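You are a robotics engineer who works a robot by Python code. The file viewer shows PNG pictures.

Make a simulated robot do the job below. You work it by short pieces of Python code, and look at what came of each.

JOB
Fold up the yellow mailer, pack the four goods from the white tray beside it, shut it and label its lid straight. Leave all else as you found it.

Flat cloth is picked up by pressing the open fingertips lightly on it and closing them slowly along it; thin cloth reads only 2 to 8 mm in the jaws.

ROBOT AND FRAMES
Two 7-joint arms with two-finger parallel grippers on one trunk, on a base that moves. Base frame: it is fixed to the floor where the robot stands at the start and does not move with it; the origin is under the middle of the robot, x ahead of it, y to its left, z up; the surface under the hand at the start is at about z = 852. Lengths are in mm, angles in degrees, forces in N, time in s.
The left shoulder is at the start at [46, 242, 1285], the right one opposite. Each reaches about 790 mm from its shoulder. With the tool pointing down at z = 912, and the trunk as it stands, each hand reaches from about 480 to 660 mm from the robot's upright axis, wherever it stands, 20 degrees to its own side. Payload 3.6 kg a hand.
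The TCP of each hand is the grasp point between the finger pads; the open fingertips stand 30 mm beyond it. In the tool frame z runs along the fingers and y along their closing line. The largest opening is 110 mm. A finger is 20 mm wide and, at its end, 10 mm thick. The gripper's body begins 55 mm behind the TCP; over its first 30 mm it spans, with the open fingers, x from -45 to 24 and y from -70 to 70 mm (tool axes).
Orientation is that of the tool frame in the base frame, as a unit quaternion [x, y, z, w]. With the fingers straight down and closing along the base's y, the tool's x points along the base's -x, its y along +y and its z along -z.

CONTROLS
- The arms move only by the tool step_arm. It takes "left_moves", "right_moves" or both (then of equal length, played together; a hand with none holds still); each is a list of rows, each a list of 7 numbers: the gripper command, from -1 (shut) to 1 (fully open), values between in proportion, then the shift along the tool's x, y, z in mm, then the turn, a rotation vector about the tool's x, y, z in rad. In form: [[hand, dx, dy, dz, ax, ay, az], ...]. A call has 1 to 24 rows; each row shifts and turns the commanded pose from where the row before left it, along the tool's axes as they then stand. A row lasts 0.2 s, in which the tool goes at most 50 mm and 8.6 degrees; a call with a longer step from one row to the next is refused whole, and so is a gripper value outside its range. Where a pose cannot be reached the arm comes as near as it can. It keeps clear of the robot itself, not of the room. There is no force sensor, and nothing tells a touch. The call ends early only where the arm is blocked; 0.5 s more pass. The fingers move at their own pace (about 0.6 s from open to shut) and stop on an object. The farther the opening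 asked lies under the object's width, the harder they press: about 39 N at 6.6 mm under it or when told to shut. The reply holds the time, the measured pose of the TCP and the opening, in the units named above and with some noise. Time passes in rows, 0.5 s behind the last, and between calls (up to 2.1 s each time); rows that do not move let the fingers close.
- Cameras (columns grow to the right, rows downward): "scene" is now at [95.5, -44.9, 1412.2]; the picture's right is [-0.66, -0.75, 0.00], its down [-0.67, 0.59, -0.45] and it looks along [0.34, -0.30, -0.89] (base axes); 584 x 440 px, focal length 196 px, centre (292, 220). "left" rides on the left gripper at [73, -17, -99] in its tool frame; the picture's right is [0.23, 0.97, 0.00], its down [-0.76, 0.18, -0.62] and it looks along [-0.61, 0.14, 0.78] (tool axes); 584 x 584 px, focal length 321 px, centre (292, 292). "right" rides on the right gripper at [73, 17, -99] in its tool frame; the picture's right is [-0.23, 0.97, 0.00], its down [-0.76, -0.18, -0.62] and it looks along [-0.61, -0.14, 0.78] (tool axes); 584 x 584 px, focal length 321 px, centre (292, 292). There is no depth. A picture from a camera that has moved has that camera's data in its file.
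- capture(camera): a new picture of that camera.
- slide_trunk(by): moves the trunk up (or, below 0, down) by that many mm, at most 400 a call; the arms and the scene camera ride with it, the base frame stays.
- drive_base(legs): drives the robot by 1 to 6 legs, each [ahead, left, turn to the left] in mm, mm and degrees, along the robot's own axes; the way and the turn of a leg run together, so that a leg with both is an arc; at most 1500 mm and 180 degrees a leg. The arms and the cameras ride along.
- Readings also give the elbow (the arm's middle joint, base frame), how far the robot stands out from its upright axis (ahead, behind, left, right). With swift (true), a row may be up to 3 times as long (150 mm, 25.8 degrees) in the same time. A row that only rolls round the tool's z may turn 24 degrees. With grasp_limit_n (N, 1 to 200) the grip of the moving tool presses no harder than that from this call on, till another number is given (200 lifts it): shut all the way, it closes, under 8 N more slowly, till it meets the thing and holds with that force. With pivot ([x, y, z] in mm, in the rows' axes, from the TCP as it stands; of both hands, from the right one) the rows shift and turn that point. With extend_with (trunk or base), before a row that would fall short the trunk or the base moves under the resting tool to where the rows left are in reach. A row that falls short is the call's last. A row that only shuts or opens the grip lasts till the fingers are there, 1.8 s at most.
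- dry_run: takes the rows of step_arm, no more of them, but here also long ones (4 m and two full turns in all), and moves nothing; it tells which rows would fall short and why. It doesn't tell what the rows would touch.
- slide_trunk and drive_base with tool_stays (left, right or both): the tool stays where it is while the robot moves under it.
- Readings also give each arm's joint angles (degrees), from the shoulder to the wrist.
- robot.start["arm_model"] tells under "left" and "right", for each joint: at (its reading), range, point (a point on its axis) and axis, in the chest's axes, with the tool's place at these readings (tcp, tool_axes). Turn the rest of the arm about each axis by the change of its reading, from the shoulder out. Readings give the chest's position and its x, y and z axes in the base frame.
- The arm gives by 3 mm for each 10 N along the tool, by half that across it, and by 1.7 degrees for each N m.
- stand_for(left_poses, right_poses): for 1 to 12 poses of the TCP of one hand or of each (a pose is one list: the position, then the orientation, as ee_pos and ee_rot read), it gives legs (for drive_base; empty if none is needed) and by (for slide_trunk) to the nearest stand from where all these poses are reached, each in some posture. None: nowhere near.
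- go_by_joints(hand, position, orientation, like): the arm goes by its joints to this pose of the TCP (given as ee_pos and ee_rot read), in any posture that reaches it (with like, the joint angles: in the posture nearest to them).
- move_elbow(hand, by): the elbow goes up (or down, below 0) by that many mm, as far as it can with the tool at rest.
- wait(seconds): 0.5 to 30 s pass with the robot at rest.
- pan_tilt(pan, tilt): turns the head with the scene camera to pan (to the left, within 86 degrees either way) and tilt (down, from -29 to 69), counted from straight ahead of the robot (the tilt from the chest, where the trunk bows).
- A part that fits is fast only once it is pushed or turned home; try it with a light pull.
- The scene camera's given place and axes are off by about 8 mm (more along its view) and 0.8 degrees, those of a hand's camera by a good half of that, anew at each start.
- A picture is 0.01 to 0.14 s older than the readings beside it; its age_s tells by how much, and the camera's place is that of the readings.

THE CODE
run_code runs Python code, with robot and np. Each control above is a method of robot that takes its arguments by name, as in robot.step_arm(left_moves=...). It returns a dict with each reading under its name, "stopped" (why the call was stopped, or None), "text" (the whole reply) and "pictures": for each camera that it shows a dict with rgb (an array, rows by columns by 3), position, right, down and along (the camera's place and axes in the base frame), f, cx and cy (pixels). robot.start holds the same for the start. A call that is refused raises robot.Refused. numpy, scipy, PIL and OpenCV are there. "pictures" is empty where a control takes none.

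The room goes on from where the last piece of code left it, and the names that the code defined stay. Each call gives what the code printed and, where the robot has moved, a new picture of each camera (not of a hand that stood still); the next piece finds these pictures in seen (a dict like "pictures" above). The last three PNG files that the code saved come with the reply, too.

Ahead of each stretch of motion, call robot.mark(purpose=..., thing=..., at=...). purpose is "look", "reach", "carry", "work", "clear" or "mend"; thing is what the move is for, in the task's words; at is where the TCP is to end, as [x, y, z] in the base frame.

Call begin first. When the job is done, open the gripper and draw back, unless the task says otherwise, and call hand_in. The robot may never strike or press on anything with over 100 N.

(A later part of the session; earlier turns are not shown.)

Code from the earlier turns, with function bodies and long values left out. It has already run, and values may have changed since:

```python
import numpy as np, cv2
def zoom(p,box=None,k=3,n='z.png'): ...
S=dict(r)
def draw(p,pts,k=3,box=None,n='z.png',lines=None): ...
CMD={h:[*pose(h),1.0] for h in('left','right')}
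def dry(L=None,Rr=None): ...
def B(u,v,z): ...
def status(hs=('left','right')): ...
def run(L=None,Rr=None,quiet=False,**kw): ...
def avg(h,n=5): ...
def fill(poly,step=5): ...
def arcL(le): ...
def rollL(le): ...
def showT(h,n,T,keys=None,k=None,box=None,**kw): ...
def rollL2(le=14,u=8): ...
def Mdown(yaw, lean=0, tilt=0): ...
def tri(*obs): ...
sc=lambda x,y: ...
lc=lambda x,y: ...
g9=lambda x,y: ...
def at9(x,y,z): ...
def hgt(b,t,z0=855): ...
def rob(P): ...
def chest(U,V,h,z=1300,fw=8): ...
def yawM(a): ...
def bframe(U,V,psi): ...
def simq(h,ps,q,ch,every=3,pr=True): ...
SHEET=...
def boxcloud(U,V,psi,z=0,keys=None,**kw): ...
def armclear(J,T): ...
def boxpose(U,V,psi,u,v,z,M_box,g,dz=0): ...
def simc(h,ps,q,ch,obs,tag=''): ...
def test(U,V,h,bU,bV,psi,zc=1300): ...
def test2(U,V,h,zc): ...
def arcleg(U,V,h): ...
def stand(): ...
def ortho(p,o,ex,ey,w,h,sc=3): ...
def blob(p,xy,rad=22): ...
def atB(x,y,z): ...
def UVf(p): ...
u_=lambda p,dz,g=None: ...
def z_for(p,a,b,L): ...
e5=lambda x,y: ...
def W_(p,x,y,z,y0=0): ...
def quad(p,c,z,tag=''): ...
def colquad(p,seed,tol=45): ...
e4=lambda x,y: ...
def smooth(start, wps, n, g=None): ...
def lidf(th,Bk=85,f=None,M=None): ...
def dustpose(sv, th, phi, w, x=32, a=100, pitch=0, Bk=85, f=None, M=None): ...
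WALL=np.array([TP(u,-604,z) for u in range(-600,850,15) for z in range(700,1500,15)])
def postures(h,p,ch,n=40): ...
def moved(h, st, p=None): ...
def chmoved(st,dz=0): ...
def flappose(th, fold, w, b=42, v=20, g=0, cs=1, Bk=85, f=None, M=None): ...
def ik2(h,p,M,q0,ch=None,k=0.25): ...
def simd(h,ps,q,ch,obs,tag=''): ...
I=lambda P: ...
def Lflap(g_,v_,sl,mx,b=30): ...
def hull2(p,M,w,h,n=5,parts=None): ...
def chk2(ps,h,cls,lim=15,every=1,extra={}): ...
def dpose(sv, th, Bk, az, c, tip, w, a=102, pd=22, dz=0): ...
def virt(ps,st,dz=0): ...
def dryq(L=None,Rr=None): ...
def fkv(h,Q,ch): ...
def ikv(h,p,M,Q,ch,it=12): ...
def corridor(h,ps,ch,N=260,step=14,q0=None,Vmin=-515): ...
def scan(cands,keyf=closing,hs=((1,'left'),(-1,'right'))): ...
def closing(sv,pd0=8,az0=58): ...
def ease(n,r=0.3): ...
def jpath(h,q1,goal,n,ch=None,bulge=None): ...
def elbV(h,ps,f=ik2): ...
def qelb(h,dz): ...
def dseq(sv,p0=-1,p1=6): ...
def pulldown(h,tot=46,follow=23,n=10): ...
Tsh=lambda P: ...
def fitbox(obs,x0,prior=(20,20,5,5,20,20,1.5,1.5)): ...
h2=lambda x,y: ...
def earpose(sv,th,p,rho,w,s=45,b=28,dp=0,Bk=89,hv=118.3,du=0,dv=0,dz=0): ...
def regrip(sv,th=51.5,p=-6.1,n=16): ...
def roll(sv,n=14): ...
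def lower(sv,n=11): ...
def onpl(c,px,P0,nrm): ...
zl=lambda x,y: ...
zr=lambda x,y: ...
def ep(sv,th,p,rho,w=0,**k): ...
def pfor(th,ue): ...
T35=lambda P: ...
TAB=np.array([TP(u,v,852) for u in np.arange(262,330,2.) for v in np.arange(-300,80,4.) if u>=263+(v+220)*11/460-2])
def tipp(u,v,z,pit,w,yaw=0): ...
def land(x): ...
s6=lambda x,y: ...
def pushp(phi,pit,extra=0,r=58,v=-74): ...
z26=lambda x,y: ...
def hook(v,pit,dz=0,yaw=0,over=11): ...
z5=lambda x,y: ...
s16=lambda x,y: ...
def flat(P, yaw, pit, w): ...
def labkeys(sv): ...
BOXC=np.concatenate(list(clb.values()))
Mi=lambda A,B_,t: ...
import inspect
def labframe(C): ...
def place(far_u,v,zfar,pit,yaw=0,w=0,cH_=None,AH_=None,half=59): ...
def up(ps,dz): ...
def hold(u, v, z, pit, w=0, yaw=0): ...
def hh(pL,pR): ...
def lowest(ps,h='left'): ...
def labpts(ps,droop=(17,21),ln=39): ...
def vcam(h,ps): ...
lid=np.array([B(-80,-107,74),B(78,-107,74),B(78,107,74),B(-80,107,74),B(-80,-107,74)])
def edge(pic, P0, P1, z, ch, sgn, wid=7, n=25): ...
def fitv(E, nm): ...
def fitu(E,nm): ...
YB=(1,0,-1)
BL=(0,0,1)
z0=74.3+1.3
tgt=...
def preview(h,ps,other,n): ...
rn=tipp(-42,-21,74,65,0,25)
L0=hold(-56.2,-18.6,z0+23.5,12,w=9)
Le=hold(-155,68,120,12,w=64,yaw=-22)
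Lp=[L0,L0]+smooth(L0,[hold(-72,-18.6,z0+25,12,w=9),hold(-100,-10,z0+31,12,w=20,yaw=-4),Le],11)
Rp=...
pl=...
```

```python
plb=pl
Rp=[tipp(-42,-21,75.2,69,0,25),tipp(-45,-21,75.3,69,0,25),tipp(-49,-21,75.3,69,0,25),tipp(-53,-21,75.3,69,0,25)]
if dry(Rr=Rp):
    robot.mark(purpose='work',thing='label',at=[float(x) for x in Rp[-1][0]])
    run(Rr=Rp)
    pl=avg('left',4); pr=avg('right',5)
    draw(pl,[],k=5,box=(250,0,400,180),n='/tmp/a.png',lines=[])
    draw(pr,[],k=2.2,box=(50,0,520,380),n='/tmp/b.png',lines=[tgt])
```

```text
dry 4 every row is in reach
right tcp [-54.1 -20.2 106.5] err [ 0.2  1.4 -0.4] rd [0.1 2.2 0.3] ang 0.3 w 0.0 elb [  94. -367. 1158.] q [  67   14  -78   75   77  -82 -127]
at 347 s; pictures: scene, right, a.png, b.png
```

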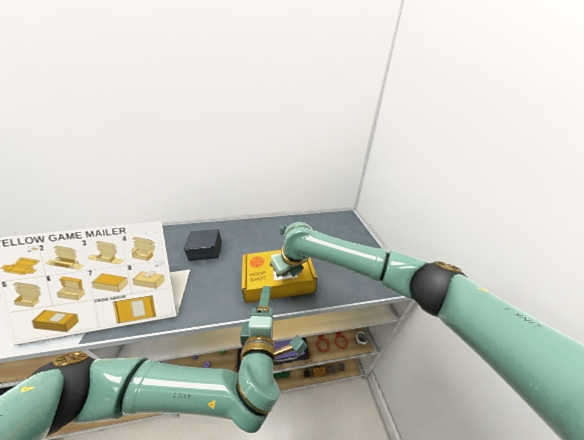

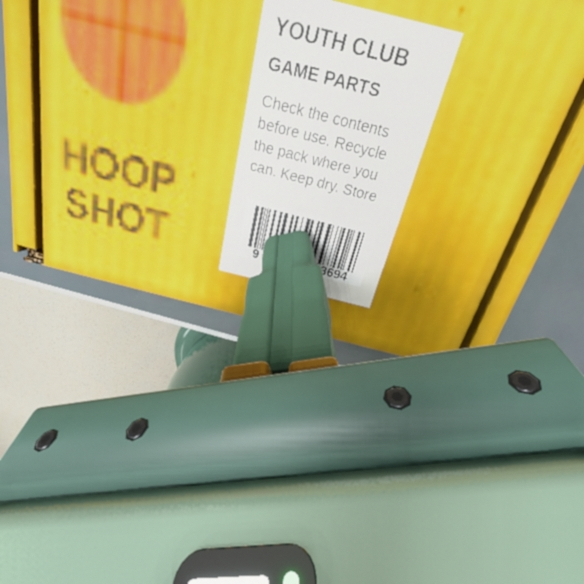

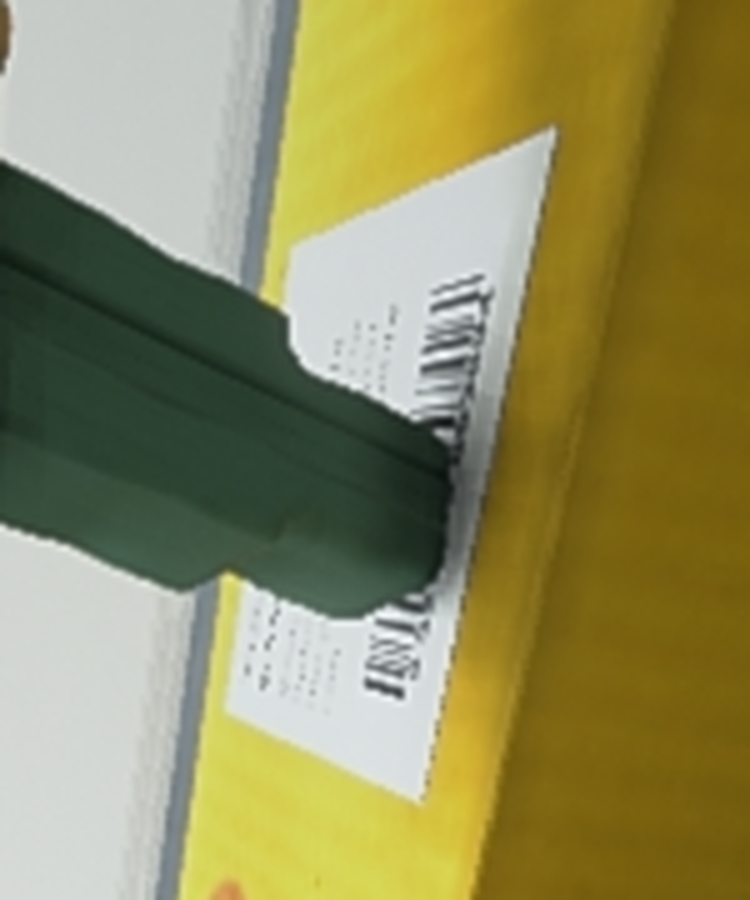

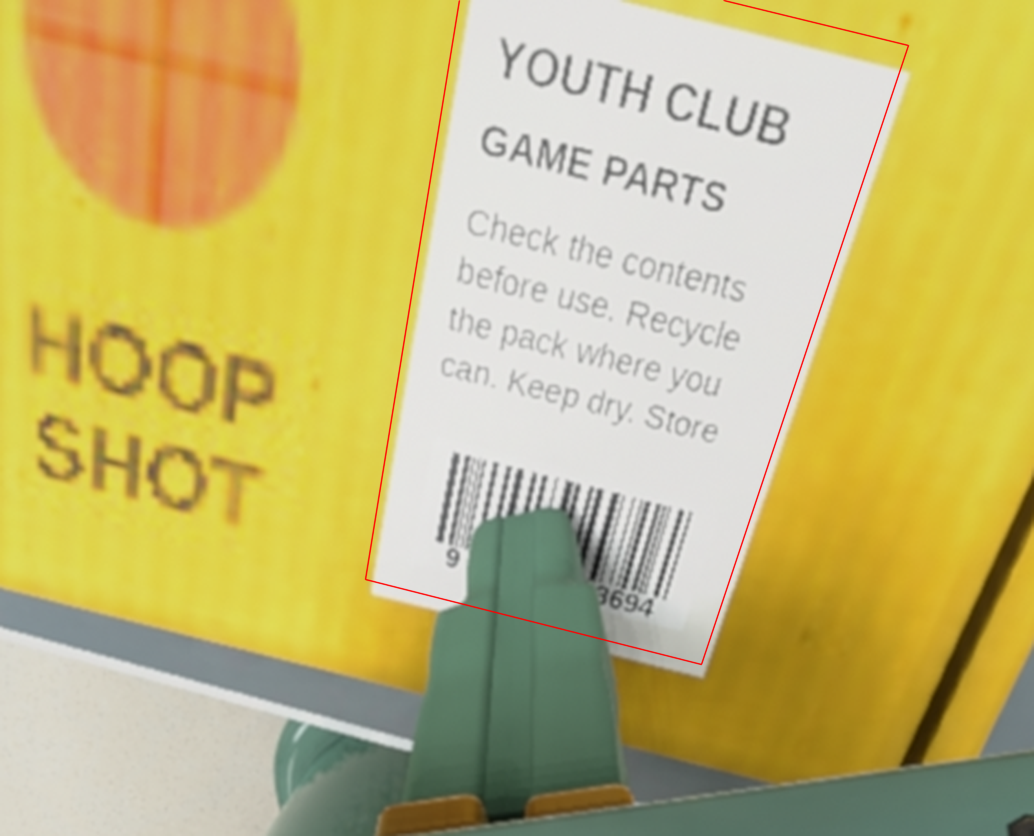

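```python
Re=tipp(-95,-125,235,55,90,22)
Rp=smooth(CMD['right'],[tipp(-55,-23,98,68,4,25),tipp(-68,-60,160,62,45,24),Re],11)
Le2=hold(-185,120,165,14,w=95,yaw=-24)
Lp=smooth(CMD['left'],[Le2],11)
print([hh(a,b)[0] for a,b in zip(Lp[::2],Rp[::2])])
chk2(Rp,'right',{'box':BOXC,'wall':WALL},lim=30,every=2)
simd('right',Rp,S['right_joint angles'],None,{'wall':WALL}); simd('left',Lp,S['left_joint angles'],None,{'tab':TAB,'sheet':SHEET})
if dry(L=Lp,Rr=Rp):
    robot.mark(purpose='clear',thing='mailer',at=[float(x) for x in Re[0]])
    run(L=Lp,Rr=Rp)
    pl=avg('left',5); pr=avg('right',5); psn=avg('scene',6)
    zoom(pl,(150,0,480,330),3,'/tmp/a.png'); zoom(pr,(0,0,450,380),2.3,'/tmp/b.png'); zoom(psn,(160,200,360,330),5,'/tmp/c.png')
```

```text
max step 27 deg 2.1
max step 10 deg 0.4
[('f-|bar', 36), ('f-|bar', 48), ('f-|bar', 90), ('f-|f-', 127), ('f-|f-', 153), ('f-|f-', 163)]
0 [-55 -22 111] w 1 tbl 80 {'f+:box': 5, 'f-:box': 5}
2 [-59 -27 142] w 11 tbl 110 {}
4 [-70 -56 184] w 40 tbl 153 {}
6 [-85 -90 222] w 64 tbl 192 {}
8 [ -99 -119  254] w 83 tbl 224 {}
10 [-103 -128  265] w 90 tbl 235 {}
 11 e 0.0 q [  67   15  -78   75   77  -87 -127] [  75   43  -70  112   83  -82 -115] dq 6.0 end [  75   43  -70  112   83  -87 -115] elb [  35 -507 1225] {'wall': [42, 263]}
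 11 e 0.1 q [  49   22 -107  110   -2 -119 -138] [  55   32 -101  129    6 -110 -136] dq 3.0 end [  55   32 -107  129    6 -119 -136] elb [  96  312 1115] {'tab': [183, 80], 'sheet': [259, 260]}
dry 11 every row is in reach
left tcp [-210.4  106.2  169.5] err [ 0.5  0.8 -0.2] rd [ 0.6 -0.6 -0. ] ang 0.2 w 95.5 elb [  75.  317. 1098.] q [  49   33 -100  129    0 -114 -144]
right tcp [-104.4 -126.3  263.6] err [-1.1  2.  -1.7] rd [-2.5  1.7 -0.6] ang 0.3 w 90.0 elb [  34. -507. 1222.] q [  73   43  -69  113   83  -88 -115]
at 351 s; pictures: scene, right, left, a.png, b.png, c.png
```

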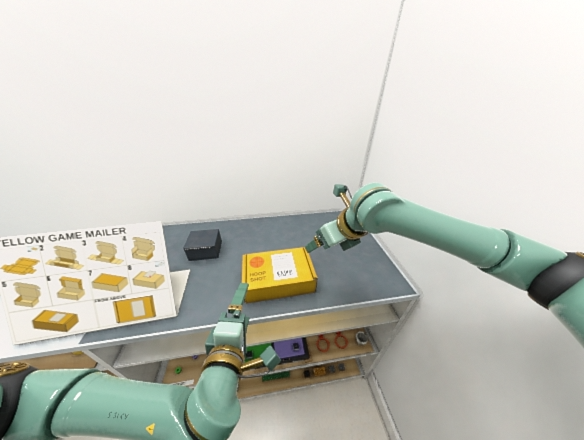

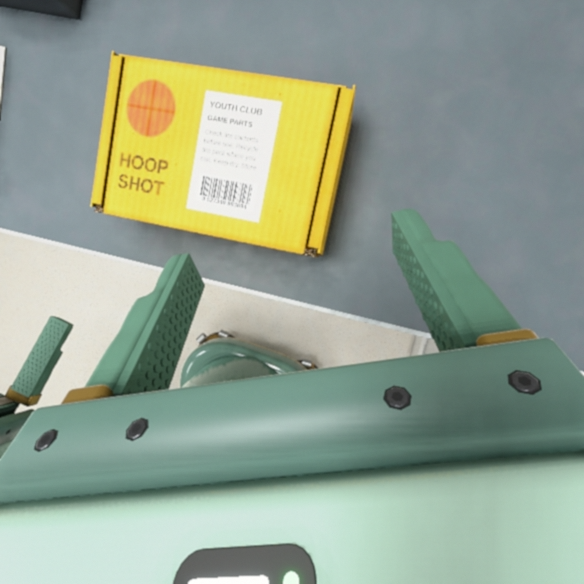

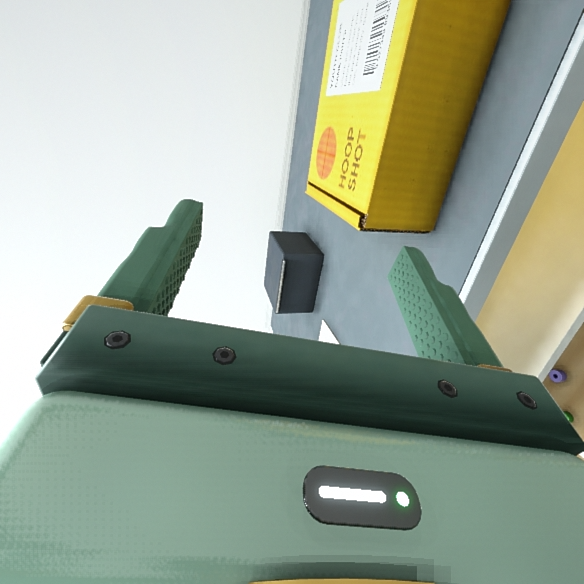

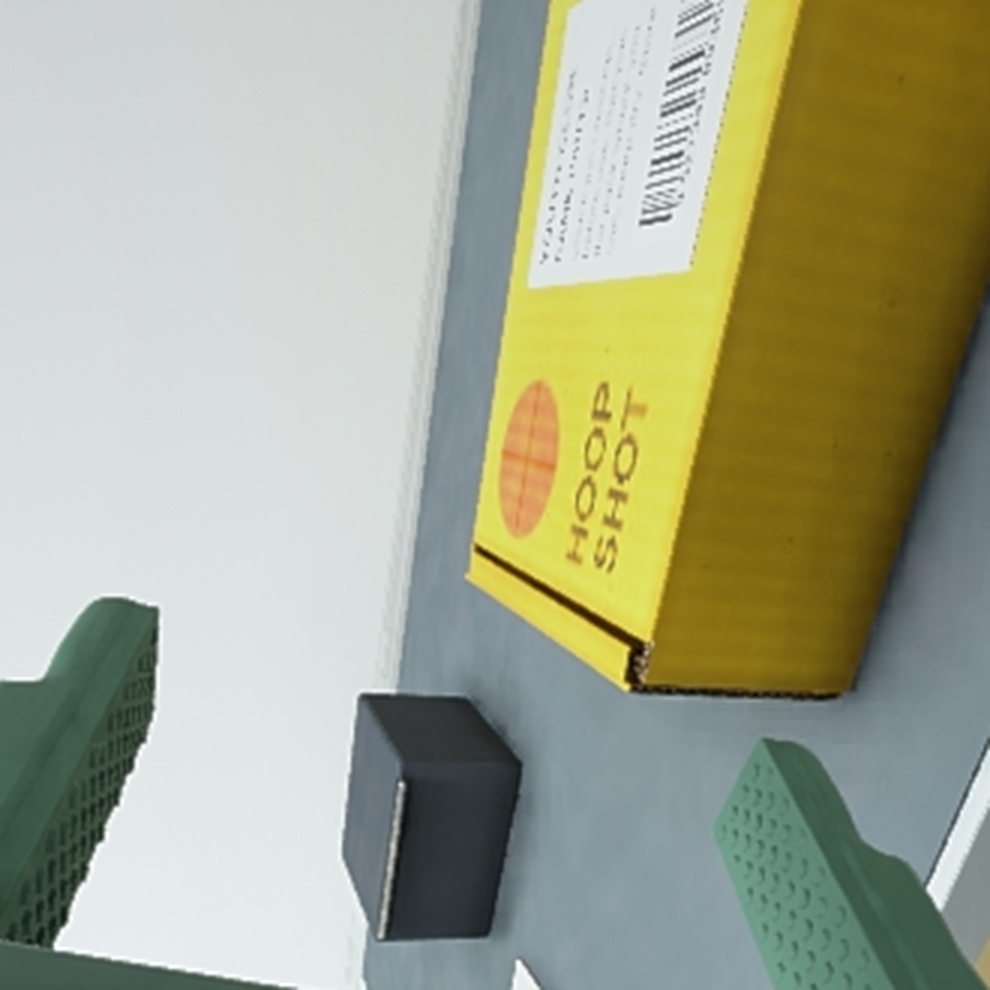

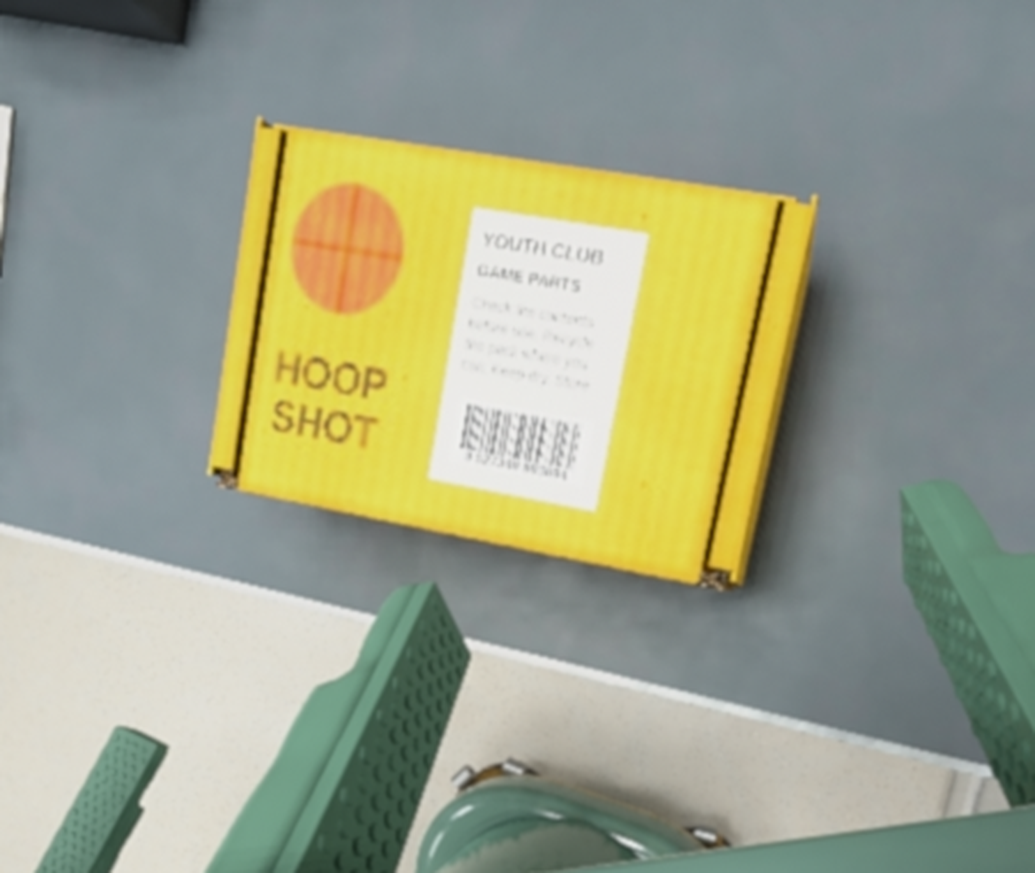

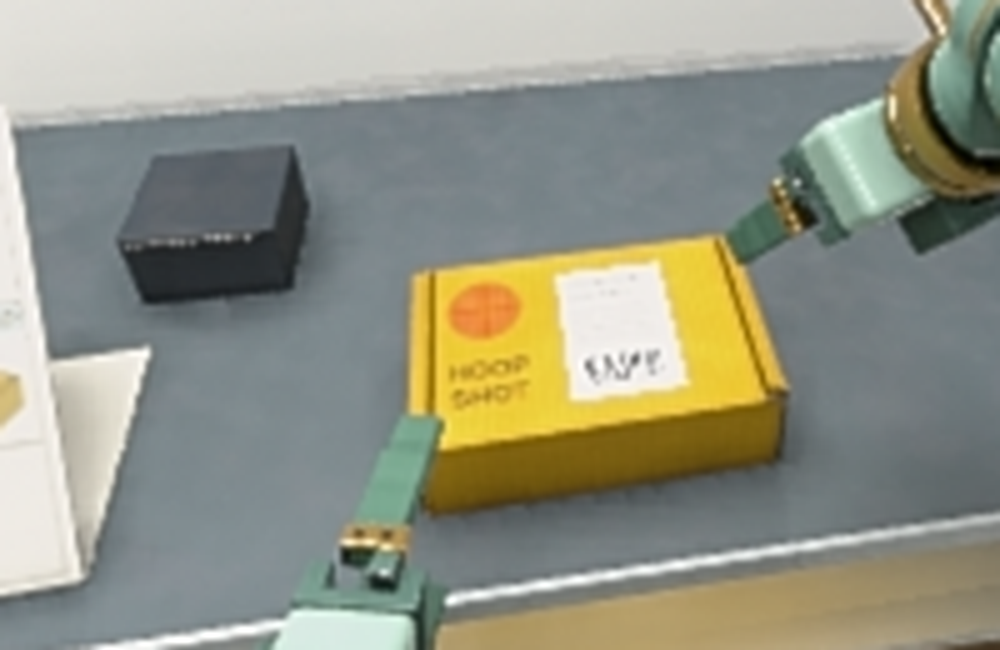

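```python
fitv(edge(pr,B(75,-100,74),B(75,100,74),74.3,YB,0,wid=6),'lid far')
fitv(edge(pr,B(-83,-100,74),B(-83,100,74),74.3,YB,0,wid=6),'lid front')
fitu(edge(pr,B(-65,124,72),B(65,124,72),72,YB,0,wid=5),'left side')
fitv(edge(pr,B(52,-52,75),B(52,12,75),75,BL,0,wid=5),'label far')
fitv(edge(pr,B(-63,-52,75),B(-63,12,75),75,BL,0,wid=4),'label near')
fitu(edge(pr,B(-55,18,75),B(45,18,75),75,BL,0,wid=4),'label left')
fitu(edge(pr,B(-55,-58,75),B(45,-58,75),75,BL,0,wid=4),'label right')
draw(pl,[],k=3,box=(250,0,530,280),n='/tmp/a.png',lines=[lid,np.array([B(-82,123,74),B(-82,123,1),B(-82,-123,1),B(-82,-123,74)])])
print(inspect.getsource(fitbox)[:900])
```

```text
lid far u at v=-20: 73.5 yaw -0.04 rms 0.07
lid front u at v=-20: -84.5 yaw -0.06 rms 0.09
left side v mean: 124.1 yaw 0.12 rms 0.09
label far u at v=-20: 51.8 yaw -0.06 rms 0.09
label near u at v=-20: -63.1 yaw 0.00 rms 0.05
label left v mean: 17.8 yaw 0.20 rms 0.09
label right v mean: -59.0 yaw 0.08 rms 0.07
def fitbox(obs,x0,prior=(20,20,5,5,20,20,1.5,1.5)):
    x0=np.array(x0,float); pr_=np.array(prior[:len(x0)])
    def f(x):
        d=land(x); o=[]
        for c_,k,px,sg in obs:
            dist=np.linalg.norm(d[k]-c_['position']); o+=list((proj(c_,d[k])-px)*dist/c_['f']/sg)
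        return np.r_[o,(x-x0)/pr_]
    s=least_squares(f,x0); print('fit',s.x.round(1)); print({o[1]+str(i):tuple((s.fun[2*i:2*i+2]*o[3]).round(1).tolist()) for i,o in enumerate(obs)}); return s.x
at 351 s; pictures: a.png
```

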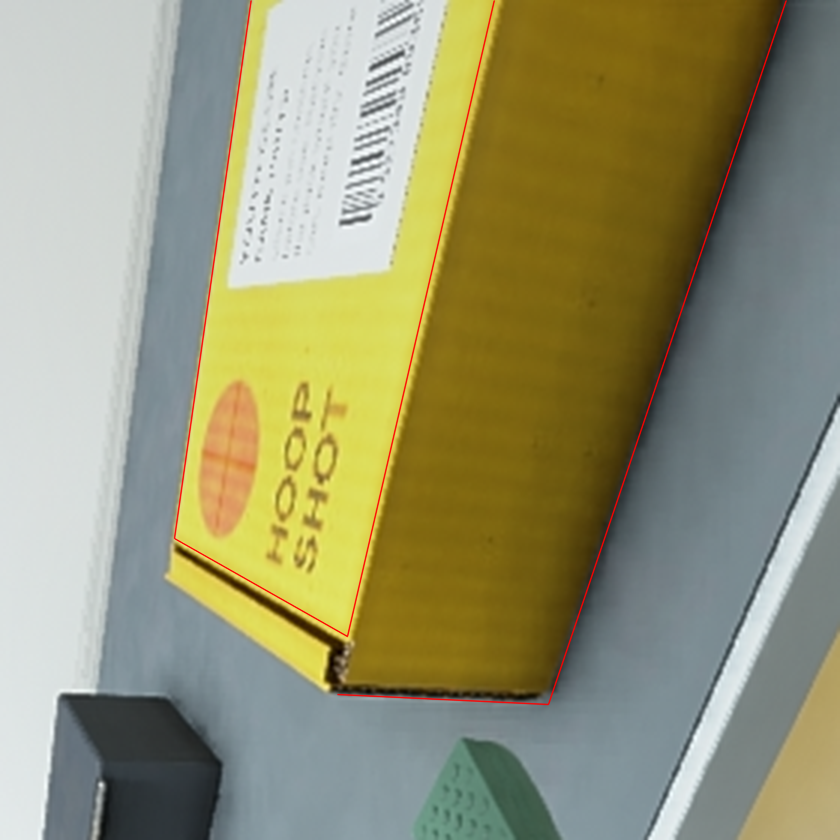

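Request:
hand_in()

```text
Handed in.
```

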